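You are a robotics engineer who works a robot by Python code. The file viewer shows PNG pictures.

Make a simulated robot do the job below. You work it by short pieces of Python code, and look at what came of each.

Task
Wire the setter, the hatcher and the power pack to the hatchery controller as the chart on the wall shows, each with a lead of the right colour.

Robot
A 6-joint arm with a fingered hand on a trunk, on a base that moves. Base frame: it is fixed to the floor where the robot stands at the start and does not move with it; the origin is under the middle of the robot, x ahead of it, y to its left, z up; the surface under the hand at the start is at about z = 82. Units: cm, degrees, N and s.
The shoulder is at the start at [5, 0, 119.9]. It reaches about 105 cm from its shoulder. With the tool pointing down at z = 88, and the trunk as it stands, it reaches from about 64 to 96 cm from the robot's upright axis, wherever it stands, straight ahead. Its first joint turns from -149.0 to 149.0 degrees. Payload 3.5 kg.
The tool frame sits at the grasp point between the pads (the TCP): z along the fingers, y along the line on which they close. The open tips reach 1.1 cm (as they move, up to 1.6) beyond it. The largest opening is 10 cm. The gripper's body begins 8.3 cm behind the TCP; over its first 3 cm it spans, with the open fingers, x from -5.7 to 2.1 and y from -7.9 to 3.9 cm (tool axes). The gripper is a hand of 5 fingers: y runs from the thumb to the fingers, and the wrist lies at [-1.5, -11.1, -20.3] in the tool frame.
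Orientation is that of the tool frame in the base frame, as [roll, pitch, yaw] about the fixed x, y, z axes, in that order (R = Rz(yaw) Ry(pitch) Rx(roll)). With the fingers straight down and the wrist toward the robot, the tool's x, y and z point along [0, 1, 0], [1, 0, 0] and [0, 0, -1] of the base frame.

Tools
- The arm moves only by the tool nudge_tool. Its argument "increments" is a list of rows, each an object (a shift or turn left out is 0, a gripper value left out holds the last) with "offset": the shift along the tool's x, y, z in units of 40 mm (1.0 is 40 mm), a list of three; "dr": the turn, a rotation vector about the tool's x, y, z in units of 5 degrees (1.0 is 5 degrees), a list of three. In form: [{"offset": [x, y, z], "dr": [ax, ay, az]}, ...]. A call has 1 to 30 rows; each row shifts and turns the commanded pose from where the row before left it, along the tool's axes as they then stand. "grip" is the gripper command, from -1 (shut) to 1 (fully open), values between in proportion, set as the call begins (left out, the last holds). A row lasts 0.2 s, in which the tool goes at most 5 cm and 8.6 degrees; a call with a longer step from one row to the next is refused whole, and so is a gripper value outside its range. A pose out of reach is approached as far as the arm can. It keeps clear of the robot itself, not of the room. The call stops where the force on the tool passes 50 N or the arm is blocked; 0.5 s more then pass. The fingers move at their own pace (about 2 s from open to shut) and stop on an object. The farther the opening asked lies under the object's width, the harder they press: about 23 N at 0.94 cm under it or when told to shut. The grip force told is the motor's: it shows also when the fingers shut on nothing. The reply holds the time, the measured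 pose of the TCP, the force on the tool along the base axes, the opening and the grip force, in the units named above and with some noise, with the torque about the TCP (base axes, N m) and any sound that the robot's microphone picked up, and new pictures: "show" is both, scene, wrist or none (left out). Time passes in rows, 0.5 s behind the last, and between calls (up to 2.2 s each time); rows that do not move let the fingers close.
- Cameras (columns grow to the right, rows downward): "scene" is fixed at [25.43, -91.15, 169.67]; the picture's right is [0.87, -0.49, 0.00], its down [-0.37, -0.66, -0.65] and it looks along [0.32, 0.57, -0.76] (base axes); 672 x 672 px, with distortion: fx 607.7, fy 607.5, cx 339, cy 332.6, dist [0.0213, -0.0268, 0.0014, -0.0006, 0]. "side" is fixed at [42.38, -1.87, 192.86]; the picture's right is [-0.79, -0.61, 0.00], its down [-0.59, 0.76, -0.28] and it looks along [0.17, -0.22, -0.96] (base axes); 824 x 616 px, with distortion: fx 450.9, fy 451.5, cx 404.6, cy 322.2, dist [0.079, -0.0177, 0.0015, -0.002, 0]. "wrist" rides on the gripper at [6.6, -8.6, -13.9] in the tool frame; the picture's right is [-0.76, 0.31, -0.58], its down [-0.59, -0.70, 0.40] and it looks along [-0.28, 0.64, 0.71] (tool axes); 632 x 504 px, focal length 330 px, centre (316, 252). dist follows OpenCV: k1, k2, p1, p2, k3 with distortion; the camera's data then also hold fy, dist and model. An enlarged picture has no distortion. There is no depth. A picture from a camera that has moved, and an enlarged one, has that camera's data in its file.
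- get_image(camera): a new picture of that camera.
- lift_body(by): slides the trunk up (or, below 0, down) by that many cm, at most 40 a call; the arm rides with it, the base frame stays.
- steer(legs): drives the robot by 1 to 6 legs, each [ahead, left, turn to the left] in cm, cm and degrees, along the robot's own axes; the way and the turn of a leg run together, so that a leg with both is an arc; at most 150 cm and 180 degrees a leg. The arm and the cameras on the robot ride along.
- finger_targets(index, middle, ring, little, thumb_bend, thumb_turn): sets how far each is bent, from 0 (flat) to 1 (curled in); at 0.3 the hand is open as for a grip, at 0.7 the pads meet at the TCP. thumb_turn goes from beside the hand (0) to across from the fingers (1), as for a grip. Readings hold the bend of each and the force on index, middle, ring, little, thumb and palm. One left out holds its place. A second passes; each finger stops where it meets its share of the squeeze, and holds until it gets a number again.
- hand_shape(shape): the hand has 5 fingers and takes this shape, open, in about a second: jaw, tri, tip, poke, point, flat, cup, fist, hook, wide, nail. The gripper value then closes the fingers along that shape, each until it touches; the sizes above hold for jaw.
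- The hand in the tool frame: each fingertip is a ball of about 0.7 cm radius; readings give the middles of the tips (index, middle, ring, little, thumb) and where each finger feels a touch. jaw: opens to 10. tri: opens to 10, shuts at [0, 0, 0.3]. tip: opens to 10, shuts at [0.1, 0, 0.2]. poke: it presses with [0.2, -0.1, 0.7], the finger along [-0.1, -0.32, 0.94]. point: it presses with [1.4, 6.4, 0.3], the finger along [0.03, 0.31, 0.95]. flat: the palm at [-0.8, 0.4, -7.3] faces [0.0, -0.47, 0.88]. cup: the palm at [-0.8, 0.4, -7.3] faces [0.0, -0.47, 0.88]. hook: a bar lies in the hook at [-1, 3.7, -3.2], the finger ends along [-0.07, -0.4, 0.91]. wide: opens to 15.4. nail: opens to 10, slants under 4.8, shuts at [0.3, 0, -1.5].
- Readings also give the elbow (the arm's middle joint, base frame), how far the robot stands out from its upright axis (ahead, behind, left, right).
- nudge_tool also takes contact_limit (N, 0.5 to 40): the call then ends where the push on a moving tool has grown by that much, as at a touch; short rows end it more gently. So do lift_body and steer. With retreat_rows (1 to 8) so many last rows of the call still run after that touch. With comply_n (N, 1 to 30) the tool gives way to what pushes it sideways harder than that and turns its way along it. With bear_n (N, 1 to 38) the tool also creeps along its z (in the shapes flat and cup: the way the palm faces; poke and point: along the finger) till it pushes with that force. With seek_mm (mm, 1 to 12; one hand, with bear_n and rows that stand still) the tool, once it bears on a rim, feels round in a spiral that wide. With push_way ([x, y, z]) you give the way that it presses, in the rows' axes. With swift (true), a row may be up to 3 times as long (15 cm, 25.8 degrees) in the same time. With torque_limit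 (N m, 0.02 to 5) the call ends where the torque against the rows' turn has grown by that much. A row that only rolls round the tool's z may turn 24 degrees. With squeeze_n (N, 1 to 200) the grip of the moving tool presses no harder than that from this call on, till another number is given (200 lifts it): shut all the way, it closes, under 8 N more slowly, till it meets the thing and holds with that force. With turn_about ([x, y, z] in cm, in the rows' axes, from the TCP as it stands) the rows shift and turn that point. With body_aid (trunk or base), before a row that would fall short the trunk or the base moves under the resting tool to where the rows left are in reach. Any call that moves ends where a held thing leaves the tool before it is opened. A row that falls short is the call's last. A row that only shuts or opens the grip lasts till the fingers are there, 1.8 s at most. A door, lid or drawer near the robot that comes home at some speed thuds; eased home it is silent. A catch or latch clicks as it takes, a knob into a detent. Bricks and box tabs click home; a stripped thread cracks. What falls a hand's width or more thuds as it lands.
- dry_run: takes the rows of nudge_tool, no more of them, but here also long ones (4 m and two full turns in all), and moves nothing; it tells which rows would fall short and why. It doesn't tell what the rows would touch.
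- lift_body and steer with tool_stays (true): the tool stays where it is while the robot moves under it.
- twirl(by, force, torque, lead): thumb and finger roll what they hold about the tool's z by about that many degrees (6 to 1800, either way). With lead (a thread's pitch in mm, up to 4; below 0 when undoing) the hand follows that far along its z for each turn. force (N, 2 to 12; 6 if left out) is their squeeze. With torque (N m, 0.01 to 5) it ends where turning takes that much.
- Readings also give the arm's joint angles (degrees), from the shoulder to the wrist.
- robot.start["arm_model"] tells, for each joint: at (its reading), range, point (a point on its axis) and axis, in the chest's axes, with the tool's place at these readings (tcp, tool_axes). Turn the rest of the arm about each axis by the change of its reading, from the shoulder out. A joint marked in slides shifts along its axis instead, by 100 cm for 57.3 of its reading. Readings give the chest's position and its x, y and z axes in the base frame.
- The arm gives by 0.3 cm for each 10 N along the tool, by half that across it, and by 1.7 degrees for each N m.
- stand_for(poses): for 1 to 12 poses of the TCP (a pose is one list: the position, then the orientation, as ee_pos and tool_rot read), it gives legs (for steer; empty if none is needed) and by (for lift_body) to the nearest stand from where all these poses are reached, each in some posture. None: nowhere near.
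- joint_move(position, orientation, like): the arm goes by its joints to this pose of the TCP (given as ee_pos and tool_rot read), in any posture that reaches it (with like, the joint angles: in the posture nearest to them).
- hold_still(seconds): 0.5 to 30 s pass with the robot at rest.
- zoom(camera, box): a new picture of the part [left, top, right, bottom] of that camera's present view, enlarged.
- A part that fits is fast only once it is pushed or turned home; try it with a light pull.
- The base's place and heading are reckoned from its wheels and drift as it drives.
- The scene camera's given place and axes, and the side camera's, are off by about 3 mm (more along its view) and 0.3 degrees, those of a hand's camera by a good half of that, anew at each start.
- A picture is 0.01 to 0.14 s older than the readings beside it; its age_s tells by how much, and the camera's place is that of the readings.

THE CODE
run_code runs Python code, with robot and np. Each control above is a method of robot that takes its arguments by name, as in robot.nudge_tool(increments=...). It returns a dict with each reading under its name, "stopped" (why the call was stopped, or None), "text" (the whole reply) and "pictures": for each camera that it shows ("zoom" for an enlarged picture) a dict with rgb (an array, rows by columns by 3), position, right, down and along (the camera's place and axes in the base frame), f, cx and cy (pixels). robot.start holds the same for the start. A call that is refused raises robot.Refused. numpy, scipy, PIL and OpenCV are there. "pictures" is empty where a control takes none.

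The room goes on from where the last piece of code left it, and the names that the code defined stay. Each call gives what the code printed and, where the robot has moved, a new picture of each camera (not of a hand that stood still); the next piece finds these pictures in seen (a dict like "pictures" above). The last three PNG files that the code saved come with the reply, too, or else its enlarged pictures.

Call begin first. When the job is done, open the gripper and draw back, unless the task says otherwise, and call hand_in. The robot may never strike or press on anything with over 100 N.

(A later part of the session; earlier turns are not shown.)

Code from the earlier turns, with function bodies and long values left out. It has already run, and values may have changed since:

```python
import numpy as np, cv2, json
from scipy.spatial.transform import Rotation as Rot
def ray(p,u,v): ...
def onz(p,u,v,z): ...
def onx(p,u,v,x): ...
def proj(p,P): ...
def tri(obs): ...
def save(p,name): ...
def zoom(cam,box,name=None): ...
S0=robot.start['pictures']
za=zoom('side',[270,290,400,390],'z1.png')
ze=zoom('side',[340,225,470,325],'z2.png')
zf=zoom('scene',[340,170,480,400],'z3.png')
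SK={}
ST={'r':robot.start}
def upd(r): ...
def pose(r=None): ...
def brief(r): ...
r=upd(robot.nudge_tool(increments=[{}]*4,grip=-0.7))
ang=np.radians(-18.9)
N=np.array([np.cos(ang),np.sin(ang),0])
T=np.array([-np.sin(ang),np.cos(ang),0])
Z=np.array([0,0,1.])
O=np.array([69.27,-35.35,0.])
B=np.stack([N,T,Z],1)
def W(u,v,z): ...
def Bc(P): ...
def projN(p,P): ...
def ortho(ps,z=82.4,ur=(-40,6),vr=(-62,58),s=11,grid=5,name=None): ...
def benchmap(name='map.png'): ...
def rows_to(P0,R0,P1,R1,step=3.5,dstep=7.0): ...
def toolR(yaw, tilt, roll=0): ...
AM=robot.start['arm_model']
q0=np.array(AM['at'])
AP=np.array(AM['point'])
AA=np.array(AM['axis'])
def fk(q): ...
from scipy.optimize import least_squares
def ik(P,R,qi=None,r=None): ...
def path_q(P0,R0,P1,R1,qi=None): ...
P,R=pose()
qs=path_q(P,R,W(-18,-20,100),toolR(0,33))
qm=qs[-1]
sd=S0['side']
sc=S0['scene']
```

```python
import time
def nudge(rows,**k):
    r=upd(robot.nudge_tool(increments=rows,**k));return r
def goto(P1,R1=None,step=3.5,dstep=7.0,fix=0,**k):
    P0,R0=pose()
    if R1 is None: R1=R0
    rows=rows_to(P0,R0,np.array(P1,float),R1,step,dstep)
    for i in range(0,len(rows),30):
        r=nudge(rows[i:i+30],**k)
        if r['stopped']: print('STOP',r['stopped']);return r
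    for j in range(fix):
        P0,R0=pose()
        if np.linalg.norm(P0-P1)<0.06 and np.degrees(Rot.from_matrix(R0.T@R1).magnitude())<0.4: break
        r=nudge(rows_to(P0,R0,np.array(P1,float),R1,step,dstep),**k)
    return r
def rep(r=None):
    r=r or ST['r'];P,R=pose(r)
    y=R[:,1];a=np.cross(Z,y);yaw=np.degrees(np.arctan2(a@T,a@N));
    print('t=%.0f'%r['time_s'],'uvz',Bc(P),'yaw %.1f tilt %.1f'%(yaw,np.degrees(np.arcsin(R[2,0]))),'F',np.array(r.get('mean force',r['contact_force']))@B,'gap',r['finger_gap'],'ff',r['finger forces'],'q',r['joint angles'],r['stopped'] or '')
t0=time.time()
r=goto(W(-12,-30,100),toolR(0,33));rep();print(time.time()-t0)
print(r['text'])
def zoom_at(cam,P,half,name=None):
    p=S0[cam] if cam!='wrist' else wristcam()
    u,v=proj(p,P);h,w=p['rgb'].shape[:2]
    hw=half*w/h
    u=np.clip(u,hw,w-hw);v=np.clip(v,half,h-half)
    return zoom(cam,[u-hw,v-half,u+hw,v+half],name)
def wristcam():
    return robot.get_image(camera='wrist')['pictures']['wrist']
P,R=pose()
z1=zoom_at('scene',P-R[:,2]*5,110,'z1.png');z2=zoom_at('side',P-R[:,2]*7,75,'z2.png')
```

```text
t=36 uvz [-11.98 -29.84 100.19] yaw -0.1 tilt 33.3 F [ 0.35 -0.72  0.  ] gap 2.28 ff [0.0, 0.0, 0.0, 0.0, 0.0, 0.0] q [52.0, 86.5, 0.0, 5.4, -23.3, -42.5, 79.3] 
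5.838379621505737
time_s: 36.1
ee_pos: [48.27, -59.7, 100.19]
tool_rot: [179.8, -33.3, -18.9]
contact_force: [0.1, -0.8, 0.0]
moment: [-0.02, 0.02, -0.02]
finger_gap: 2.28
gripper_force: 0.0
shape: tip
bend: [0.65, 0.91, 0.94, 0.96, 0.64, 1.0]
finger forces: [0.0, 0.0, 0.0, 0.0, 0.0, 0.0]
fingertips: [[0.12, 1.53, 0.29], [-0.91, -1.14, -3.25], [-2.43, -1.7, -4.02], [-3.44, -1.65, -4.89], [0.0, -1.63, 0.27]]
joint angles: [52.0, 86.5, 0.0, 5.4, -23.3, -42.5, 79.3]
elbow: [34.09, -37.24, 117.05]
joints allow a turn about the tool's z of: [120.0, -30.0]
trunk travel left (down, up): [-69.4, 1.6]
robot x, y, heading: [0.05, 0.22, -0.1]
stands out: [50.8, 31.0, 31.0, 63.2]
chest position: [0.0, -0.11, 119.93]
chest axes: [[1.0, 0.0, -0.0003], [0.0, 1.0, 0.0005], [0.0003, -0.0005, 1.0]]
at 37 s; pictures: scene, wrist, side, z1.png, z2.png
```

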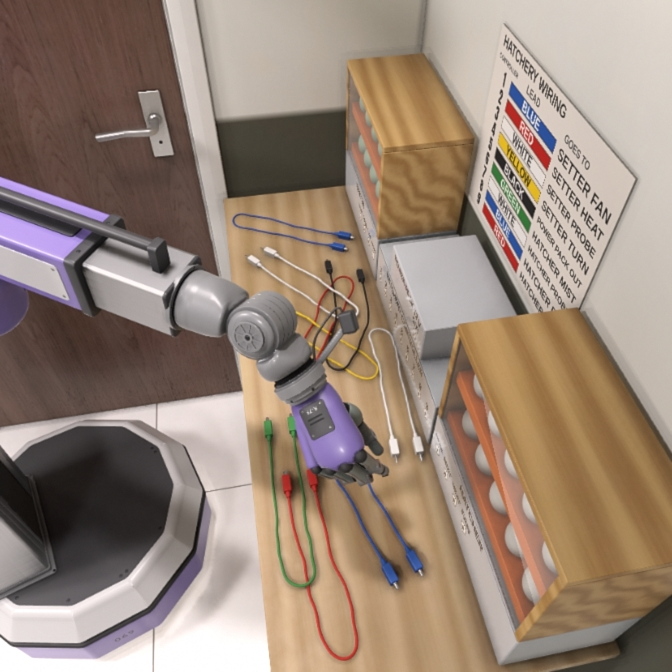

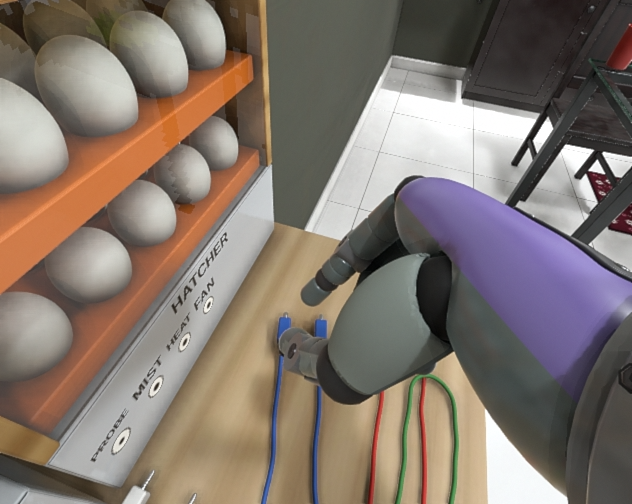

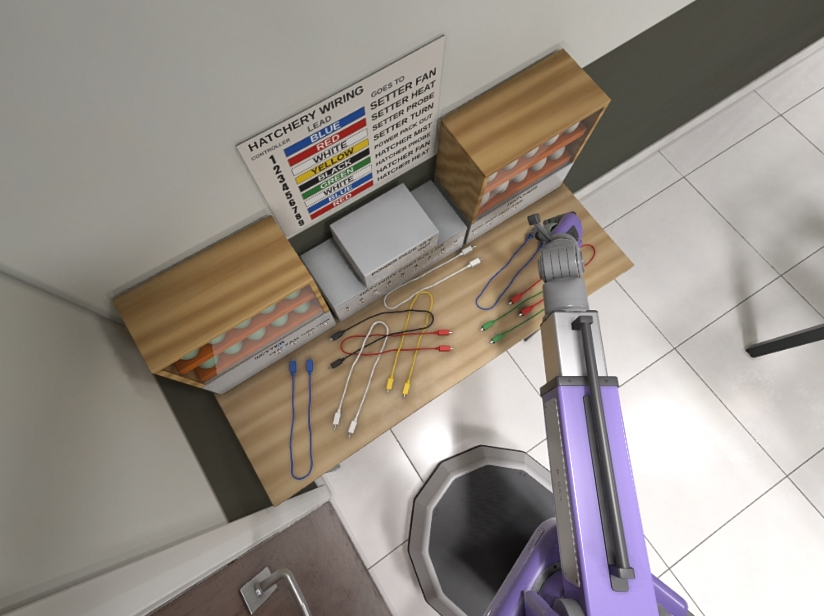

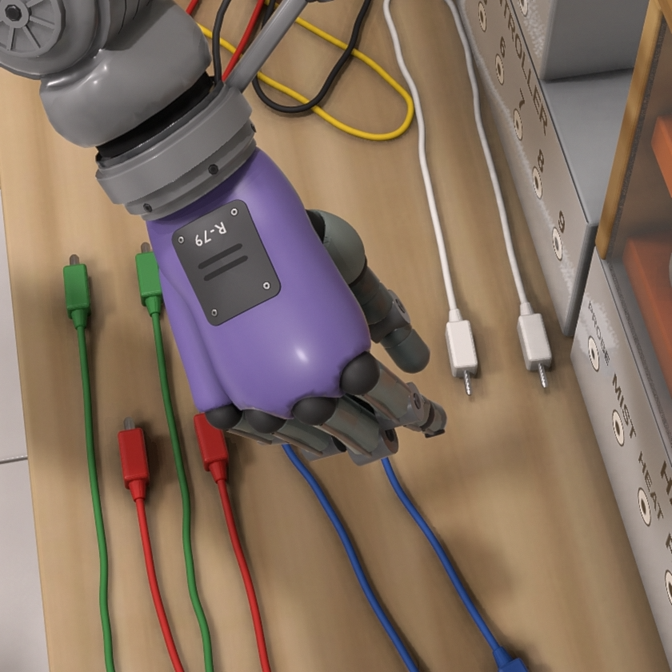

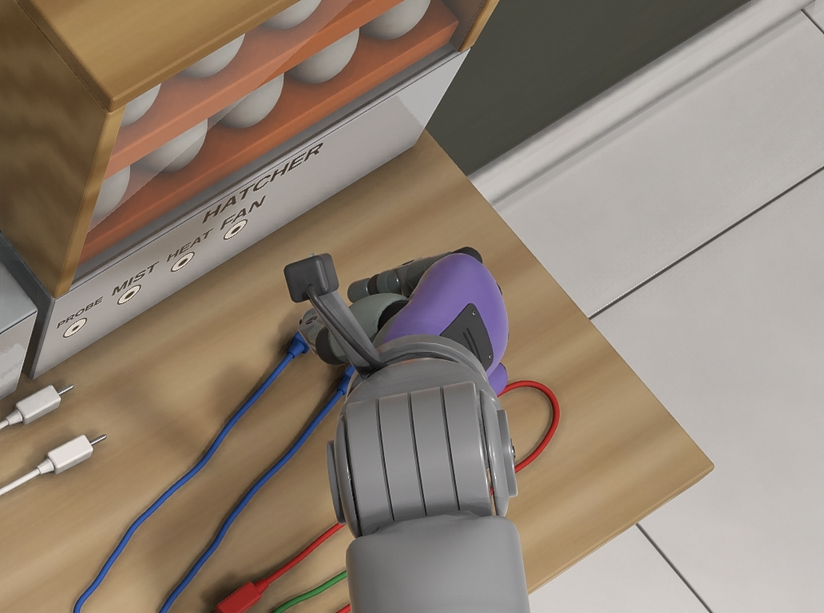

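```python
P,R=pose()
zc1=zoom('scene',[320,295,380,355],'z1.png');
X,e=tri([(seen['scene'],348,322),(z2,310,277)]);print('cam body tool',R.T@(X-P),e,'fwd',(X-P)@N)
r=goto(W(-7,-46,90),toolR(0,33));rep()
r=goto(W(-7,-46,84.5),toolR(0,33),fix=1);rep()
P,R=pose()
r=goto(W(-7,-46,81.8),R,step=0.15,contact_limit=2.5);rep();print(r['text'])
P,R=pose()
z1=zoom_at('scene',P-R[:,2]*2,56,'z2.png');z2=zoom('wrist',[200,220,420,420],'z3.png')
```

```text
cam body tool [  7.21  -9.33 -14.61] [0.26, 0.26] fwd -1.9807059118739678
t=41 uvz [ -6.79 -45.98  89.52] yaw 0.4 tilt 32.5 F [ 0.51 -0.25 -0.8 ] gap 2.28 ff [0.1, 0.0, 0.0, 0.0, 0.0, 0.0] q [60.7, 79.0, 0.0, 14.1, -16.5, -33.3, 69.1] 
t=42 uvz [ -6.94 -45.95  84.53] yaw -0.3 tilt 33.2 F [0.41 0.03 0.3 ] gap 2.28 ff [0.1, 0.0, 0.1, 0.0, 0.0, 0.1] q [60.7, 75.0, 0.0, 14.7, -19.3, -29.1, 73.1] 
STOP stopped in row 11: the force on the tool changed by as much as was asked; the commanded pose now lies on the row's line, as far along as the tool got
t=45 uvz [ -7.11 -46.16  83.29] yaw -0.2 tilt 33.2 F [0.09 0.66 0.4 ] gap 2.29 ff [0.0, 0.0, 0.1, 0.0, 0.9, 0.0] q [60.8, 74.0, 0.0, 14.9, -19.7, -28.1, 73.3] stopped in row 11: the force on the tool changed by as much as was asked; the commanded pose now lies on the row's line, as far along as the tool got
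time_s: 45.3
ee_pos: [47.59, -76.72, 83.29]
tool_rot: [-179.9, -33.2, -19.2]
contact_force: [0.3, 0.6, 0.4]
moment: [0.06, -0.04, 0.03]
finger_gap: 2.29
gripper_force: 0.1
shape: tip
bend: [0.65, 0.91, 0.94, 0.96, 0.64, 1.0]
finger forces: [0.0, 0.0, 0.1, 0.0, 0.9, 0.0]
fingertips: [[0.12, 1.53, 0.29], [-0.91, -1.14, -3.25], [-2.43, -1.7, -4.02], [-3.44, -1.65, -4.89], [0.0, -1.53, 0.3]]
touch: [-, -, -, -, [-0.51, -1.61, 1.2]]
joint angles: [60.8, 74.0, 0.0, 14.9, -19.7, -28.1, 73.3]
elbow: [34.89, -53.55, 102.35]
joints allow a turn about the tool's z of: [50.0, -10.0]
trunk travel left (down, up): [-69.4, 1.6]
robot x, y, heading: [0.05, 0.22, -0.1]
stands out: [50.2, 31.0, 31.0, 80.0]
chest position: [0.01, -0.07, 119.88]
chest axes: [[1.0, 0.0, -0.0002], [0.0, 1.0, 0.0008], [0.0002, -0.0008, 1.0]]
stopped in row 11: the force on the tool changed by as much as was asked; the commanded pose now lies on the row's line, as far along as the tool got
at 46 s; pictures: scene, wrist, side, z1.png, z2.png, z3.png
```

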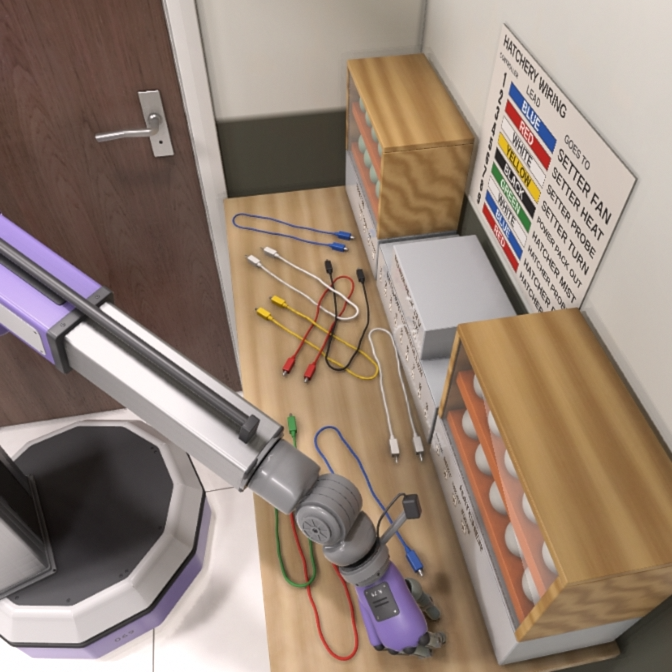

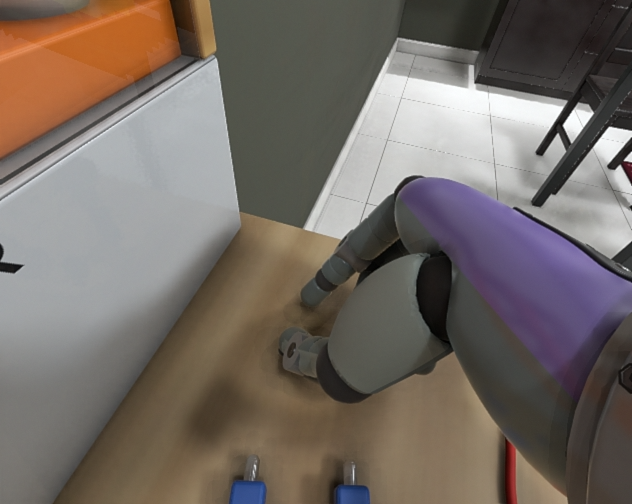

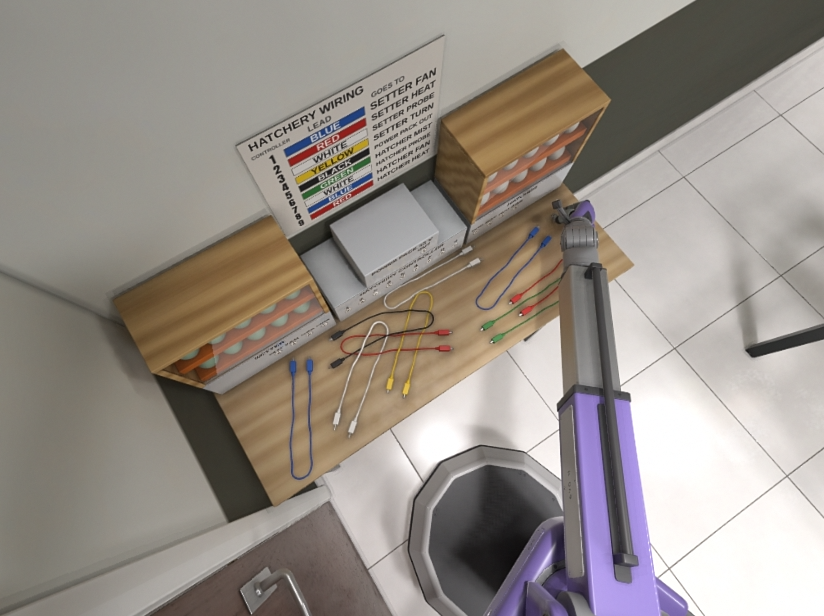

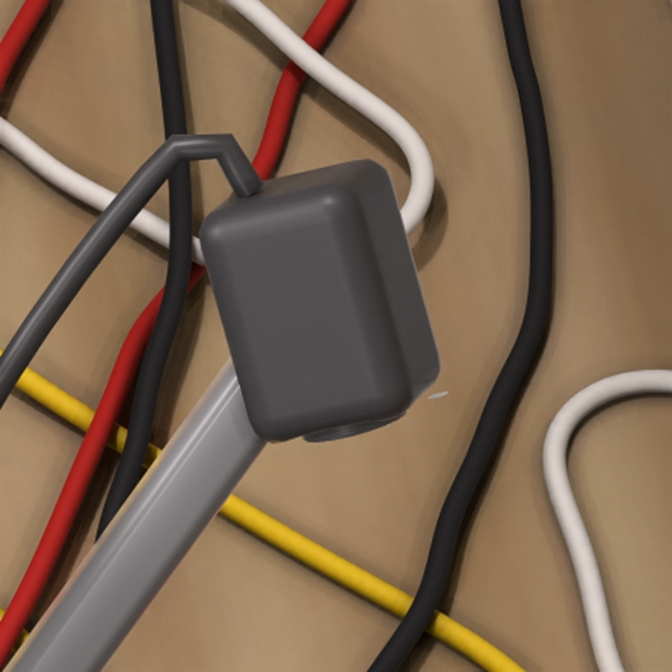

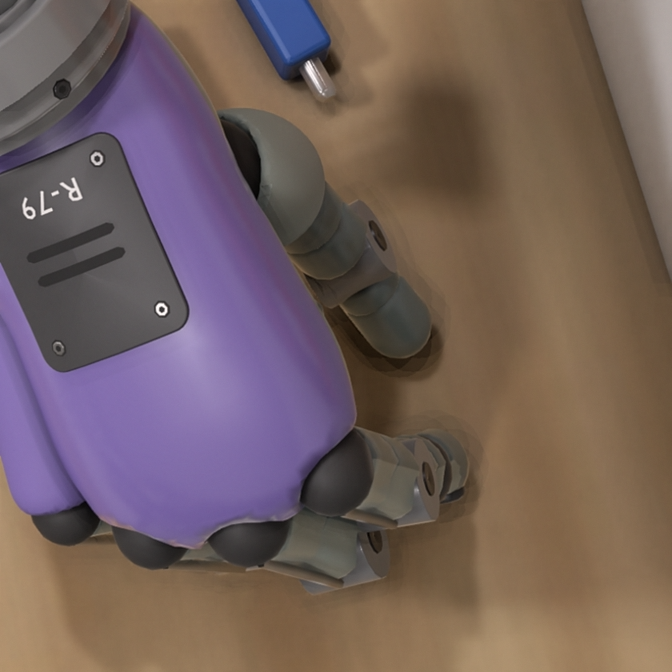

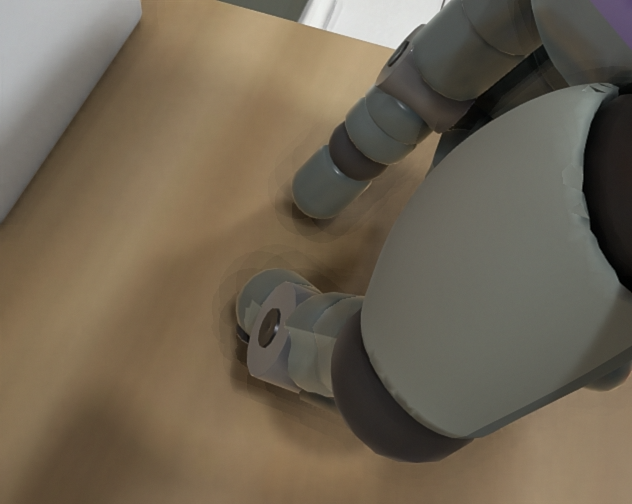

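```python
r=goto(W(-9,-43,88),toolR(0,33),fix=1);rep()
pa=zoom_at('wrist',W(-8,-38,82.6),52,'z1.png')
r=goto(W(-13,-34,88),toolR(0,33),fix=1);rep()
pb=zoom_at('wrist',W(-8,-38,82.6),52,'z2.png')
pc=zoom_at('scene',W(-8,-38,82.6),56,'z3.png')
```

```text
t=50 uvz [ -9.03 -43.02  87.92] yaw -0.3 tilt 33.1 F [ 0.19  0.06 -0.6 ] gap 2.28 ff [0.0, 0.0, 0.0, 0.0, 0.1, 0.0] q [60.1, 76.9, 0.0, 12.2, -19.2, -30.9, 72.7] 
t=52 uvz [-13.   -33.98  87.92] yaw 0.3 tilt 33.1 F [-0.23  0.66 -0.2 ] gap 2.28 ff [0.0, 0.0, 0.0, 0.1, 0.0, 0.0] q [56.0, 75.0, 0.0, 7.3, -25.1, -30.5, 80.4]
at 52 s; pictures: scene, wrist, side, z1.png, z2.png, z3.png
```

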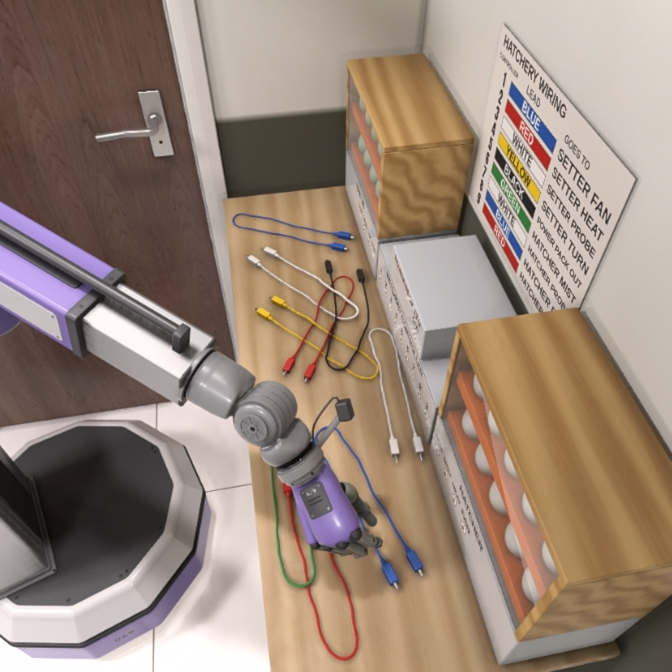

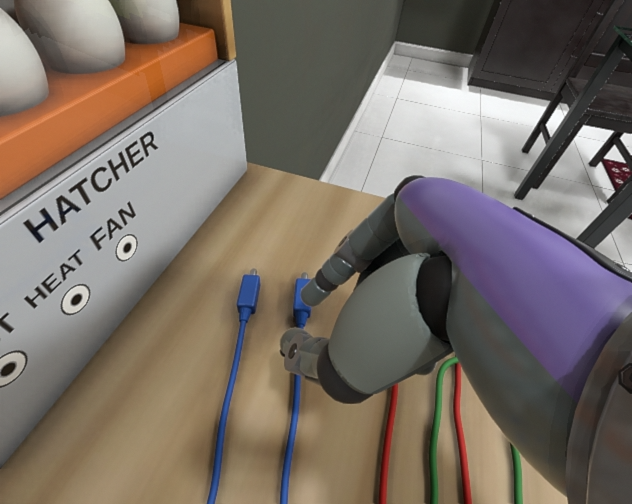

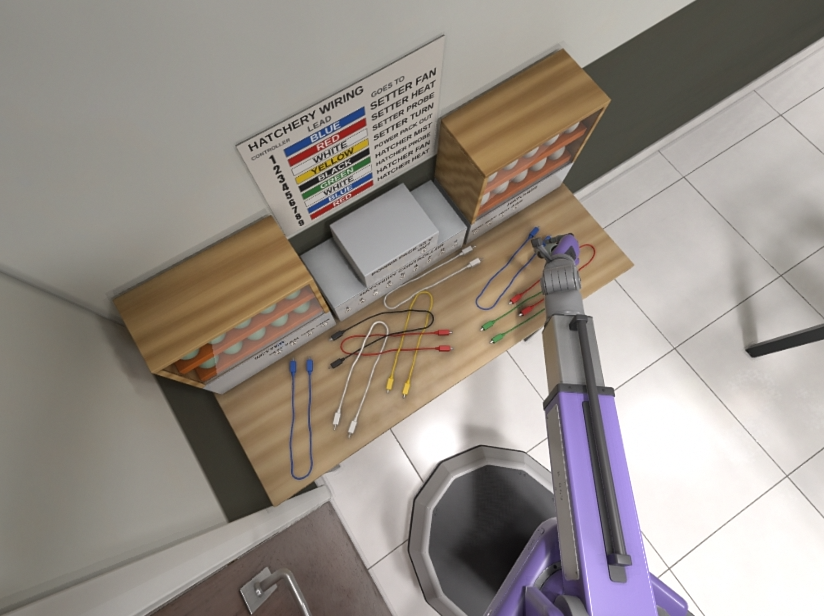

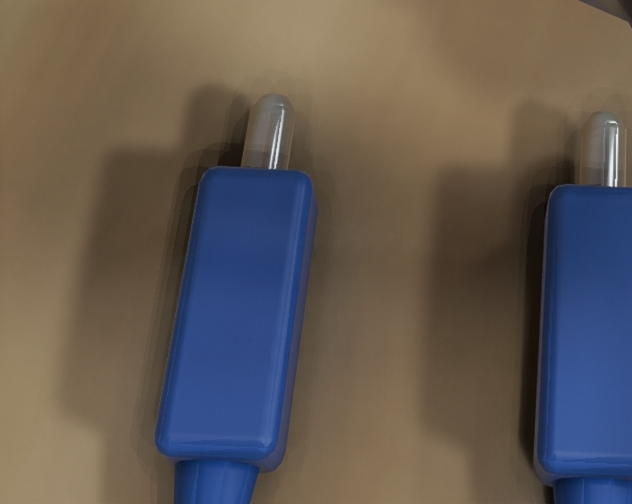

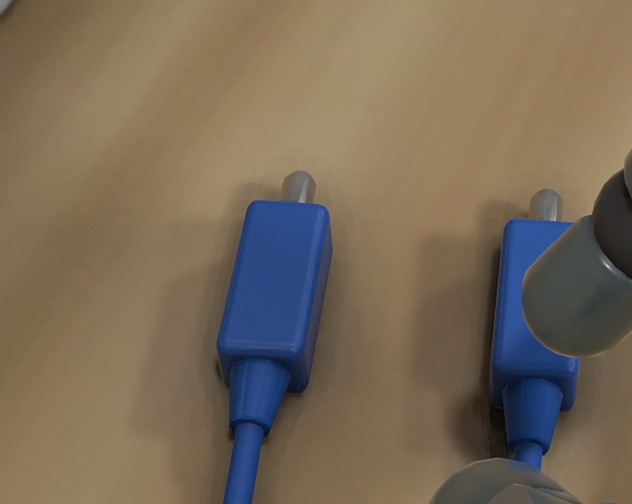

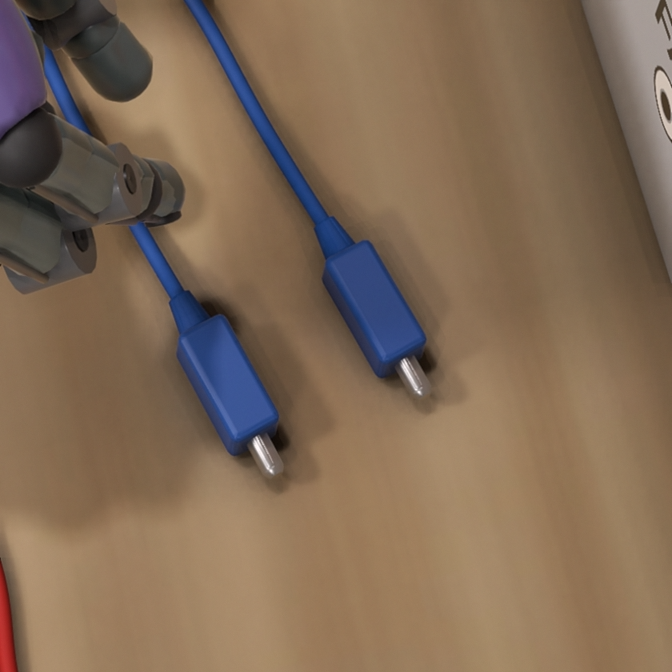

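```python
pts={'FL':[(pa,200,168),(pb,248,202)],'FR':[(pa,312,172),(pb,328,206)],'RL':[(pa,157,447),(pb,219,347)],'RR':[(pa,274,452),(pb,303,351)],'tip':[(pa,274,101),(pb,301,177)],'RRb':[(pa,283,468),(pb,306,392)],'boot':[(pb,248,430),(pc,326,221)]}
for k,o in pts.items():
    X,e=tri(o);print(k,Bc(X),e)
for k,u,v in [('FL',427,337),('FR',386,361),('RL',366,239),('RR',327,262)]:
    print(k,Bc(onz(pc,u,v,83.4)))
for k,u,v in [('FL',200,168),('FR',312,172),('RL',157,447),('RR',274,452)]:
    print(k,Bc(onz(pa,u,v,83.4)))
for k,u,v in [('FL',248,202),('FR',328,206),('RL',219,347),('RR',303,351)]:
    print(k,Bc(onz(pb,u,v,83.4)))
print(Bc(onz(pb,306,392,82)),Bc(onz(pa,274,95,82.7)),Bc(onz(pb,301,172,82.7)),Bc(onz(pc,426,396,82.7)))
```

```text
FL [ -6.51 -38.39  82.79] [0.13, 0.13]
FR [ -7.73 -38.75  82.82] [0.11, 0.11]
RL [ -7.35 -35.81  82.9 ] [0.12, 0.12]
RR [ -8.52 -36.14  82.95] [0.12, 0.12]
tip [ -6.89 -39.44  82.35] [0.12, 0.12]
RRb [ -8.51 -36.14  81.8 ] [0.1, 0.1]
boot [ -7.84 -35.12  82.12] [0.34, 0.34]
FL [ -6.11 -38.61  83.4 ]
FR [ -7.2  -38.97  83.4 ]
RL [ -6.91 -36.1   83.4 ]
RR [ -7.97 -36.47  83.4 ]
FL [ -6.53 -38.22  83.4 ]
FR [ -7.73 -38.59  83.4 ]
RL [ -7.33 -35.73  83.4 ]
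RR [ -8.46 -36.06  83.4 ]
FL [ -6.89 -38.03  83.4 ]
FR [ -8.04 -38.4   83.4 ]
RL [ -7.66 -35.58  83.4 ]
RR [ -8.78 -35.94  83.4 ]
[ -8.67 -36.07  82.  ] [ -6.82 -39.37  82.7 ] [ -7.1  -39.33  82.7 ] [ -6.36 -39.69  82.7 ]
at 52 s; pictures: none, as the robot has not moved
```

```python
SB={k:Bc(v) for k,v in SK.items() if 'tip' not in k}
def panel_rect(p,c,half=1.5,s=100):
    n=int(2*half*s)
    vv,zz=np.meshgrid(c[1]+half-np.arange(n)/s,c[2]+half-np.arange(n)/s)
    Pw=O+c[0]*N+vv[...,None]*T+zz[...,None]*Z
    u,v=projN(p,Pw)
    return cv2.remap(p['rgb'],u.astype(np.float32),v.astype(np.float32),cv2.INTER_CUBIC)
r=goto(W(-14,-30,89),toolR(0,33),fix=1);rep()
ims=[];ims2=[]
for k in ['h_fan','h_heat','h_mist','h_probe']:
    p=zoom_at('wrist',W(*SB[k]),42);ims.append(panel_rect(p,SB[k]))
    p2=zoom_at('scene',W(*SB[k]),56);ims2.append(panel_rect(p2,SB[k]))
save(np.vstack([np.hstack(ims),np.hstack(ims2)]),'z1.png');save(p,'z2.png')
```

```text
t=56 uvz [-14.01 -30.08  88.93] yaw 0.2 tilt 33.0 F [-0.58  0.75 -0.2 ] gap 2.28 ff [0.1, 0.0, 0.0, 0.0, 0.1, 0.0] q [53.4, 75.3, 0.0, 5.5, -27.6, -32.0, 84.3]
at 57 s; pictures: scene, wrist, side, z1.png, z2.png
```

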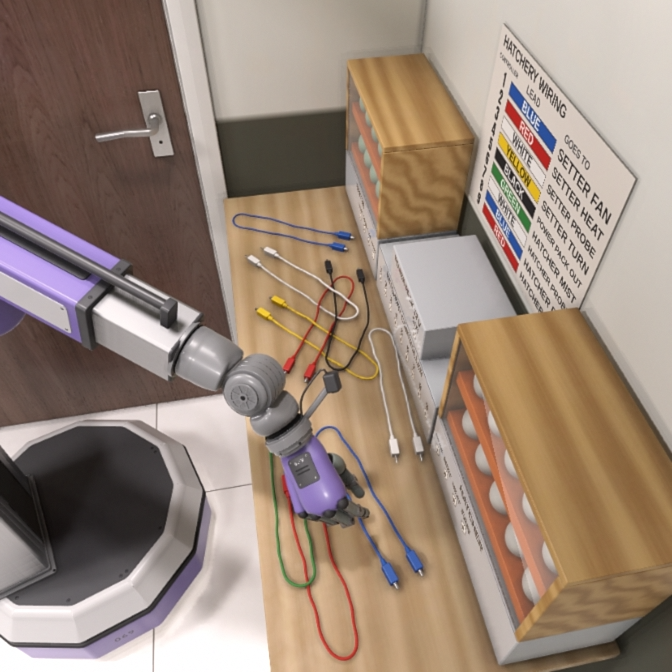

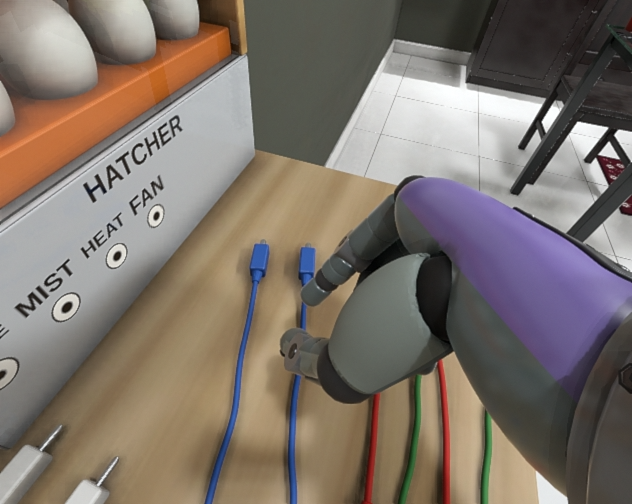

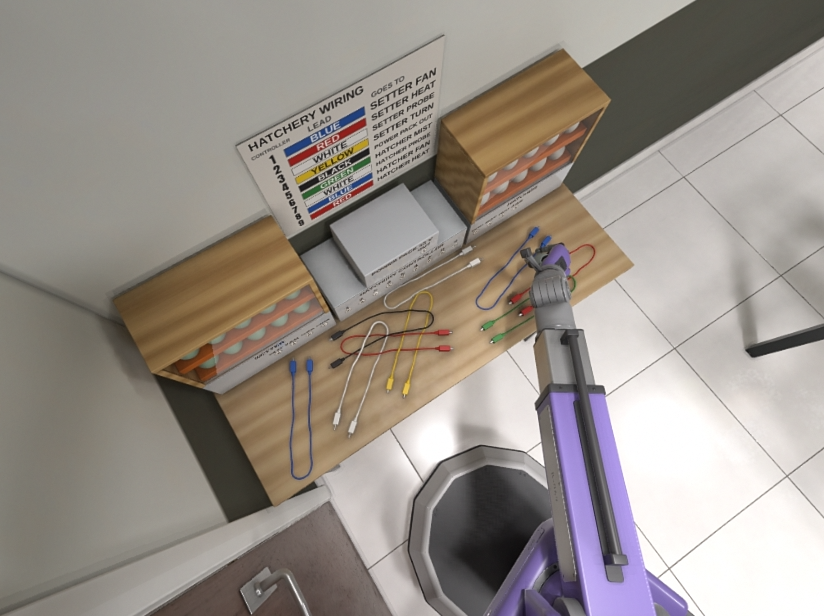

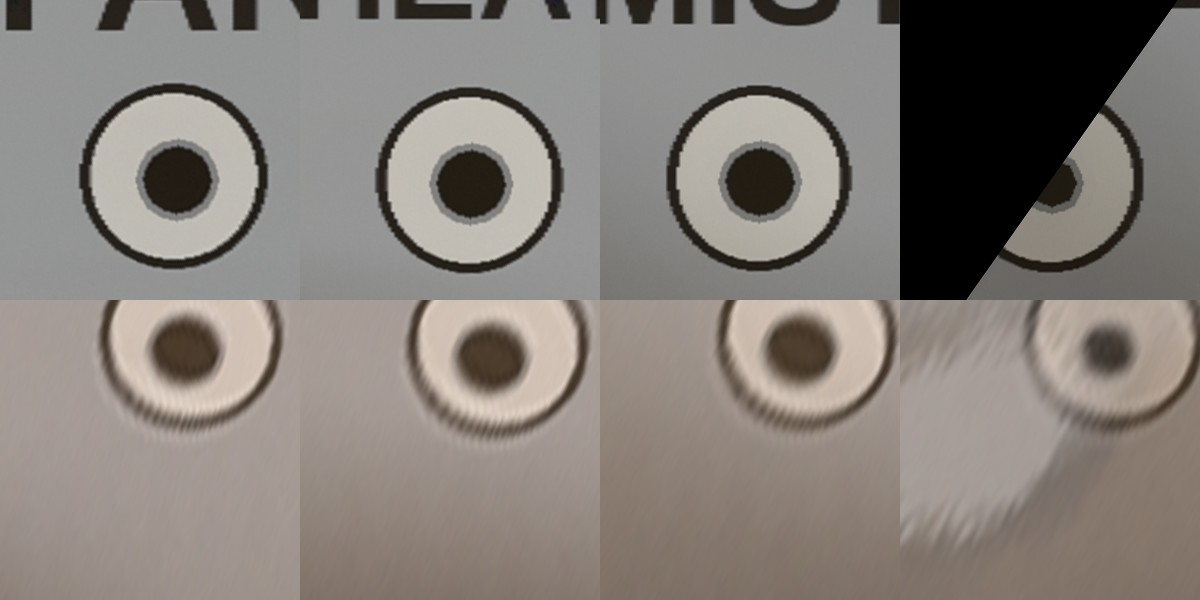

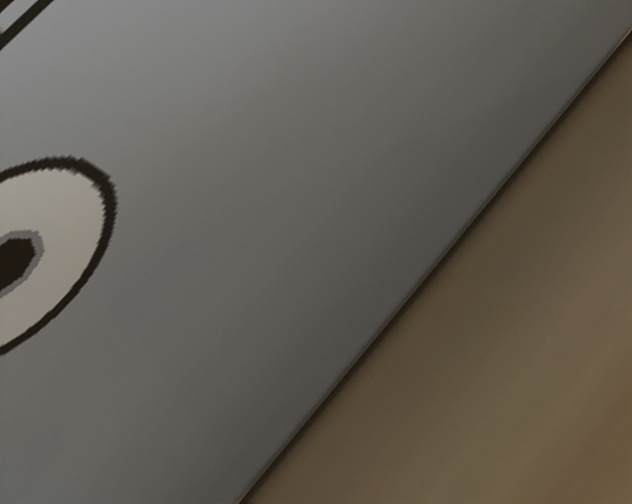

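```python
def sock_det(p,k,c=None,half=2.6,s=60):
    c=np.array(SB[k] if c is None else c)
    im=panel_rect(p,c,half,s).astype(np.float32).mean(2)
    n=int(1.0*s);yy,xx=np.mgrid[-n:n+1,-n:n+1]/s;rr=np.hypot(xx,yy)
    rh=0.22 if k in('h_probe','s_probe','3','7') else 0.33
    tp=np.where(rr<rh,0.15,np.where(rr<rh+0.06,0.6,np.where(rr<0.83,1,np.where(rr<0.93,0.2,0.7)))).astype(np.float32)
    tp=cv2.GaussianBlur(tp,(0,0),1.5)
    m=cv2.matchTemplate(im,tp,cv2.TM_CCOEFF_NORMED)
    _,sc,_,(x,y)=cv2.minMaxLoc(m)
    dx=dy=0
    if 0<x<m.shape[1]-1 and 0<y<m.shape[0]-1:
        dx=0.5*(m[y,x-1]-m[y,x+1])/(m[y,x-1]-2*m[y,x]+m[y,x+1]);dy=0.5*(m[y-1,x]-m[y+1,x])/(m[y-1,x]-2*m[y,x]+m[y+1,x])
    q=np.array([c[0],c[1]+half-(x+dx+n)/s,c[2]+half-(y+dy+n)/s])
    return q,sc
def meta(p): return {k:v for k,v in p.items() if k!='rgb'}
def zoomw(pw,P,half=42,name=None):
    u,v=proj(pw,P);h,w=pw['rgb'].shape[:2];hw=half*w/h
    u=np.clip(u,hw,w-hw);v=np.clip(v,half,h-half)
    return zoom('wrist',[u-hw,v-half,u+hw,v+half],name)
OBS=[]
def collect(maxd=36):
    pw=wristcam();P,R=pose();out=[]
    for k in SB:
        X=W(*SB[k])
        if (X-pw['position'])@pw['along']<5 or np.linalg.norm(X-pw['position'])>maxd: continue
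        u,v=proj(pw,X)
        if not(25<u<300 and 25<v<480): continue
        p=zoomw(pw,X);q,sc=sock_det(p,k)
        if sc>0.7:
            OBS.append(dict(cam='wrist',k=k,p=meta(p),uv=proj(p,W(*q)),P=P,R=R,pid=ST['r']['time_s']));out.append((k,np.round(q-SB[k],2)[1:].tolist(),round(sc,2)))
    print(out)
t0=time.time()
collect()
for (u,v,z,yaw,tilt) in [(-8,-36,88,0,33),(-8,-28,88,0,33),(-15,-22,89,15,20),(-8,-18,88,0,33),(-8,-8,88,0,33),(-14,-6,95,-10,35),(-8,0,88,0,33),(-15,6,89,10,15),(-8,10,88,0,33),(-8,20,88,0,33),(-15,24,89,10,20),(-8,29,88,0,33)]:
    goto(W(u,v,z),toolR(yaw,tilt),fix=1);upd(robot.hold_still(seconds=0.5));rep();collect()
print(time.time()-t0)
```

```text
[('h_mist', [-0.08, -0.28], 0.94), ('h_heat', [-0.19, -0.3], 0.95), ('h_fan', [-0.24, -0.28], 0.94)]
t=61 uvz [ -8.08 -36.19  88.02] yaw -0.3 tilt 33.4 F [-0.02 -0.07 -0.08] gap 2.28 ff [0.0, 0.0, 0.0, 0.0, 0.1, 0.2] q [54.8, 76.2, 0.0, 10.2, -25.9, -32.1, 82.3] 
[('h_mist', [0.17, -0.23], 0.93), ('h_heat', [0.06, -0.27], 0.94), ('h_fan', [-0.02, -0.22], 0.93)]
t=64 uvz [ -8.06 -27.75  87.97] yaw 0.1 tilt 32.9 F [ 0.31 -0.11 -0.06] gap 2.28 ff [0.0, 0.0, 0.0, 0.0, 0.0, 0.1] q [48.4, 75.2, 0.0, 7.8, -33.0, -34.5, 92.3] 
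[('h_probe', [-0.06, -0.37], 0.94), ('h_mist', [-0.17, -0.35], 0.94), ('h_heat', [-0.32, -0.37], 0.9), ('h_fan', [-0.38, -0.32], 0.91)]
t=67 uvz [-15.08 -22.09  88.97] yaw 14.9 tilt 19.9 F [-0.19 -0.48  0.23] gap 2.28 ff [0.1, 0.1, 0.0, 0.1, 0.0, 0.1] q [48.3, 76.8, 0.0, 3.7, -22.2, -39.6, 64.9] 
[('h_probe', [-0.18, -0.23], 0.92), ('h_mist', [-0.27, -0.22], 0.94), ('h_heat', [-0.39, -0.24], 0.94), ('h_fan', [-0.43, -0.19], 0.93)]
t=70 uvz [ -8.03 -17.94  88.13] yaw 0.1 tilt 32.8 F [-0.19 -0.4  -0.14] gap 2.28 ff [0.0, 0.2, 0.0, 0.0, 0.0, 0.0] q [39.4, 74.4, 0.0, 5.4, -40.4, -39.3, 104.6] 
[('h_probe', [-0.41, -0.69], 0.9), ('h_mist', [-0.56, -0.66], 0.9), ('h_heat', [-0.76, -0.68], 0.88), ('h_fan', [-0.85, -0.61], 0.85), ('9', [-0.1, -0.59], 0.9), ('8', [-0.01, -0.73], 0.89), ('7', [0.12, -0.67], 0.8)]
t=72 uvz [-7.87 -8.14 88.09] yaw -0.0 tilt 32.9 F [-0.19  0.13  0.14] gap 2.28 ff [0.1, 0.1, 0.0, 0.0, 0.1, 0.1] q [29.3, 73.6, 0.0, 4.1, -46.4, -45.4, 116.2] 
[('h_probe', [-0.68, -0.39], 0.88), ('h_mist', [-0.79, -0.36], 0.86), ('9', [-0.35, -0.29], 0.89), ('8', [-0.41, -0.44], 0.9), ('7', [-0.27, -0.38], 0.91), ('6', [-0.11, -0.47], 0.91), ('5', [0.01, -0.53], 0.89), ('out', [-0.14, -0.18], 0.92)]
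t=75 uvz [-13.94  -6.09  94.8 ] yaw -10.1 tilt 35.1 F [-0.13 -0.05 -0.22] gap 2.28 ff [0.0, 0.0, 0.0, 0.1, 0.0, 0.0] q [25.4, 79.0, 0.0, 0.4, -48.2, -57.6, 125.0] 
[('9', [-0.35, -0.41], 0.92), ('8', [-0.4, -0.54], 0.93), ('7', [-0.31, -0.48], 0.92), ('6', [-0.19, -0.55], 0.94), ('5', [-0.12, -0.61], 0.93), ('out', [-0.21, -0.37], 0.94)]
t=78 uvz [-8.07 -0.01 87.88] yaw 0.4 tilt 33.1 F [0.15 0.34 0.12] gap 2.28 ff [0.0, 0.0, 0.0, 0.0, 0.0, 0.0] q [20.8, 73.2, 0.0, 3.5, -48.5, -50.7, 123.5] 
[('9', [-0.62, -0.52], 0.85), ('8', [-0.76, -0.66], 0.88), ('7', [-0.57, -0.59], 0.89), ('6', [-0.47, -0.67], 0.89), ('5', [-0.37, -0.73], 0.89), ('4', [-0.18, -0.74], 0.89), ('3', [-0.03, -0.81], 0.87), ('out', [-0.53, -0.4], 0.9)]
t=81 uvz [-15.01   6.12  89.25] yaw 9.9 tilt 14.7 F [-0.09  0.4   0.16] gap 2.28 ff [0.0, 0.0, 0.0, 0.1, 0.0, 0.1] q [15.0, 76.8, 0.0, 1.3, -39.9, -64.3, 102.8] 
[('8', [-0.72, -0.2], 0.91), ('7', [-0.59, -0.16], 0.91), ('6', [-0.56, -0.22], 0.93), ('5', [-0.54, -0.27], 0.93), ('4', [-0.43, -0.3], 0.92), ('3', [-0.35, -0.38], 0.9)]
t=84 uvz [-8.09  9.89 88.1 ] yaw -0.2 tilt 32.9 F [ 0.07 -0.28 -0.17] gap 2.28 ff [0.0, 0.0, 0.0, 0.0, 0.0, 0.0] q [9.6, 73.4, 0.0, 3.9, -50.6, -59.7, 132.3] 
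[('7', [-1.15, -0.69], 0.81), ('6', [-1.09, -0.79], 0.81), ('5', [-0.98, -0.84], 0.8), ('4', [-0.74, -0.85], 0.81), ('3', [-0.54, -0.91], 0.8), ('2', [-0.34, -0.93], 0.83), ('1', [-0.14, -0.92], 0.83), ('out', [-1.1, -0.37], 0.83)]
t=87 uvz [-7.92 20.07 88.07] yaw 0.0 tilt 33.0 F [0.13 0.14 0.09] gap 2.28 ff [0.1, 0.1, 0.1, 0.0, 0.0, 0.1] q [-0.6, 74.1, 0.0, 5.3, -50.4, -67.2, 138.5] 
[('5', [-1.46, -0.63], 0.81), ('4', [-1.26, -0.63], 0.82), ('3', [-1.08, -0.68], 0.84), ('2', [-0.92, -0.68], 0.86), ('1', [-0.75, -0.67], 0.87), ('s_probe', [-0.52, -0.58], 0.87), ('s_turn', [-0.31, -0.57], 0.88)]
t=90 uvz [-15.09  23.83  88.92] yaw 9.9 tilt 19.9 F [-0.13 -0.05  0.08] gap 2.28 ff [0.0, 0.0, 0.0, 0.0, 0.0, 0.1] q [-4.9, 76.6, 0.0, 2.8, -42.9, -73.2, 122.2] 
[('3', [-0.87, -0.41], 0.91), ('2', [-0.77, -0.42], 0.91), ('1', [-0.65, -0.41], 0.93), ('s_probe', [-0.52, -0.3], 0.92), ('s_turn', [-0.4, -0.29], 0.92)]
t=93 uvz [-8.21 29.06 87.99] yaw 0.2 tilt 33.0 F [0.12 0.22 0.05] gap 2.28 ff [0.0, 0.0, 0.0, 0.0, 0.0, 0.0] q [-9.0, 75.0, 0.0, 7.2, -49.9, -73.9, 143.2] 
[('3', [-1.55, -0.75], 0.81), ('2', [-1.41, -0.77], 0.82), ('1', [-1.25, -0.77], 0.85), ('s_probe', [-1.07, -0.71], 0.84), ('s_turn', [-0.88, -0.7], 0.86), ('s_fan', [-0.66, -0.65], 0.88), ('s_heat', [-0.45, -0.68], 0.87)]
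111.89894843101501
at 93 s; pictures: scene, wrist, side, 190_zoom.png, 191_zoom.png, 192_zoom.png
```

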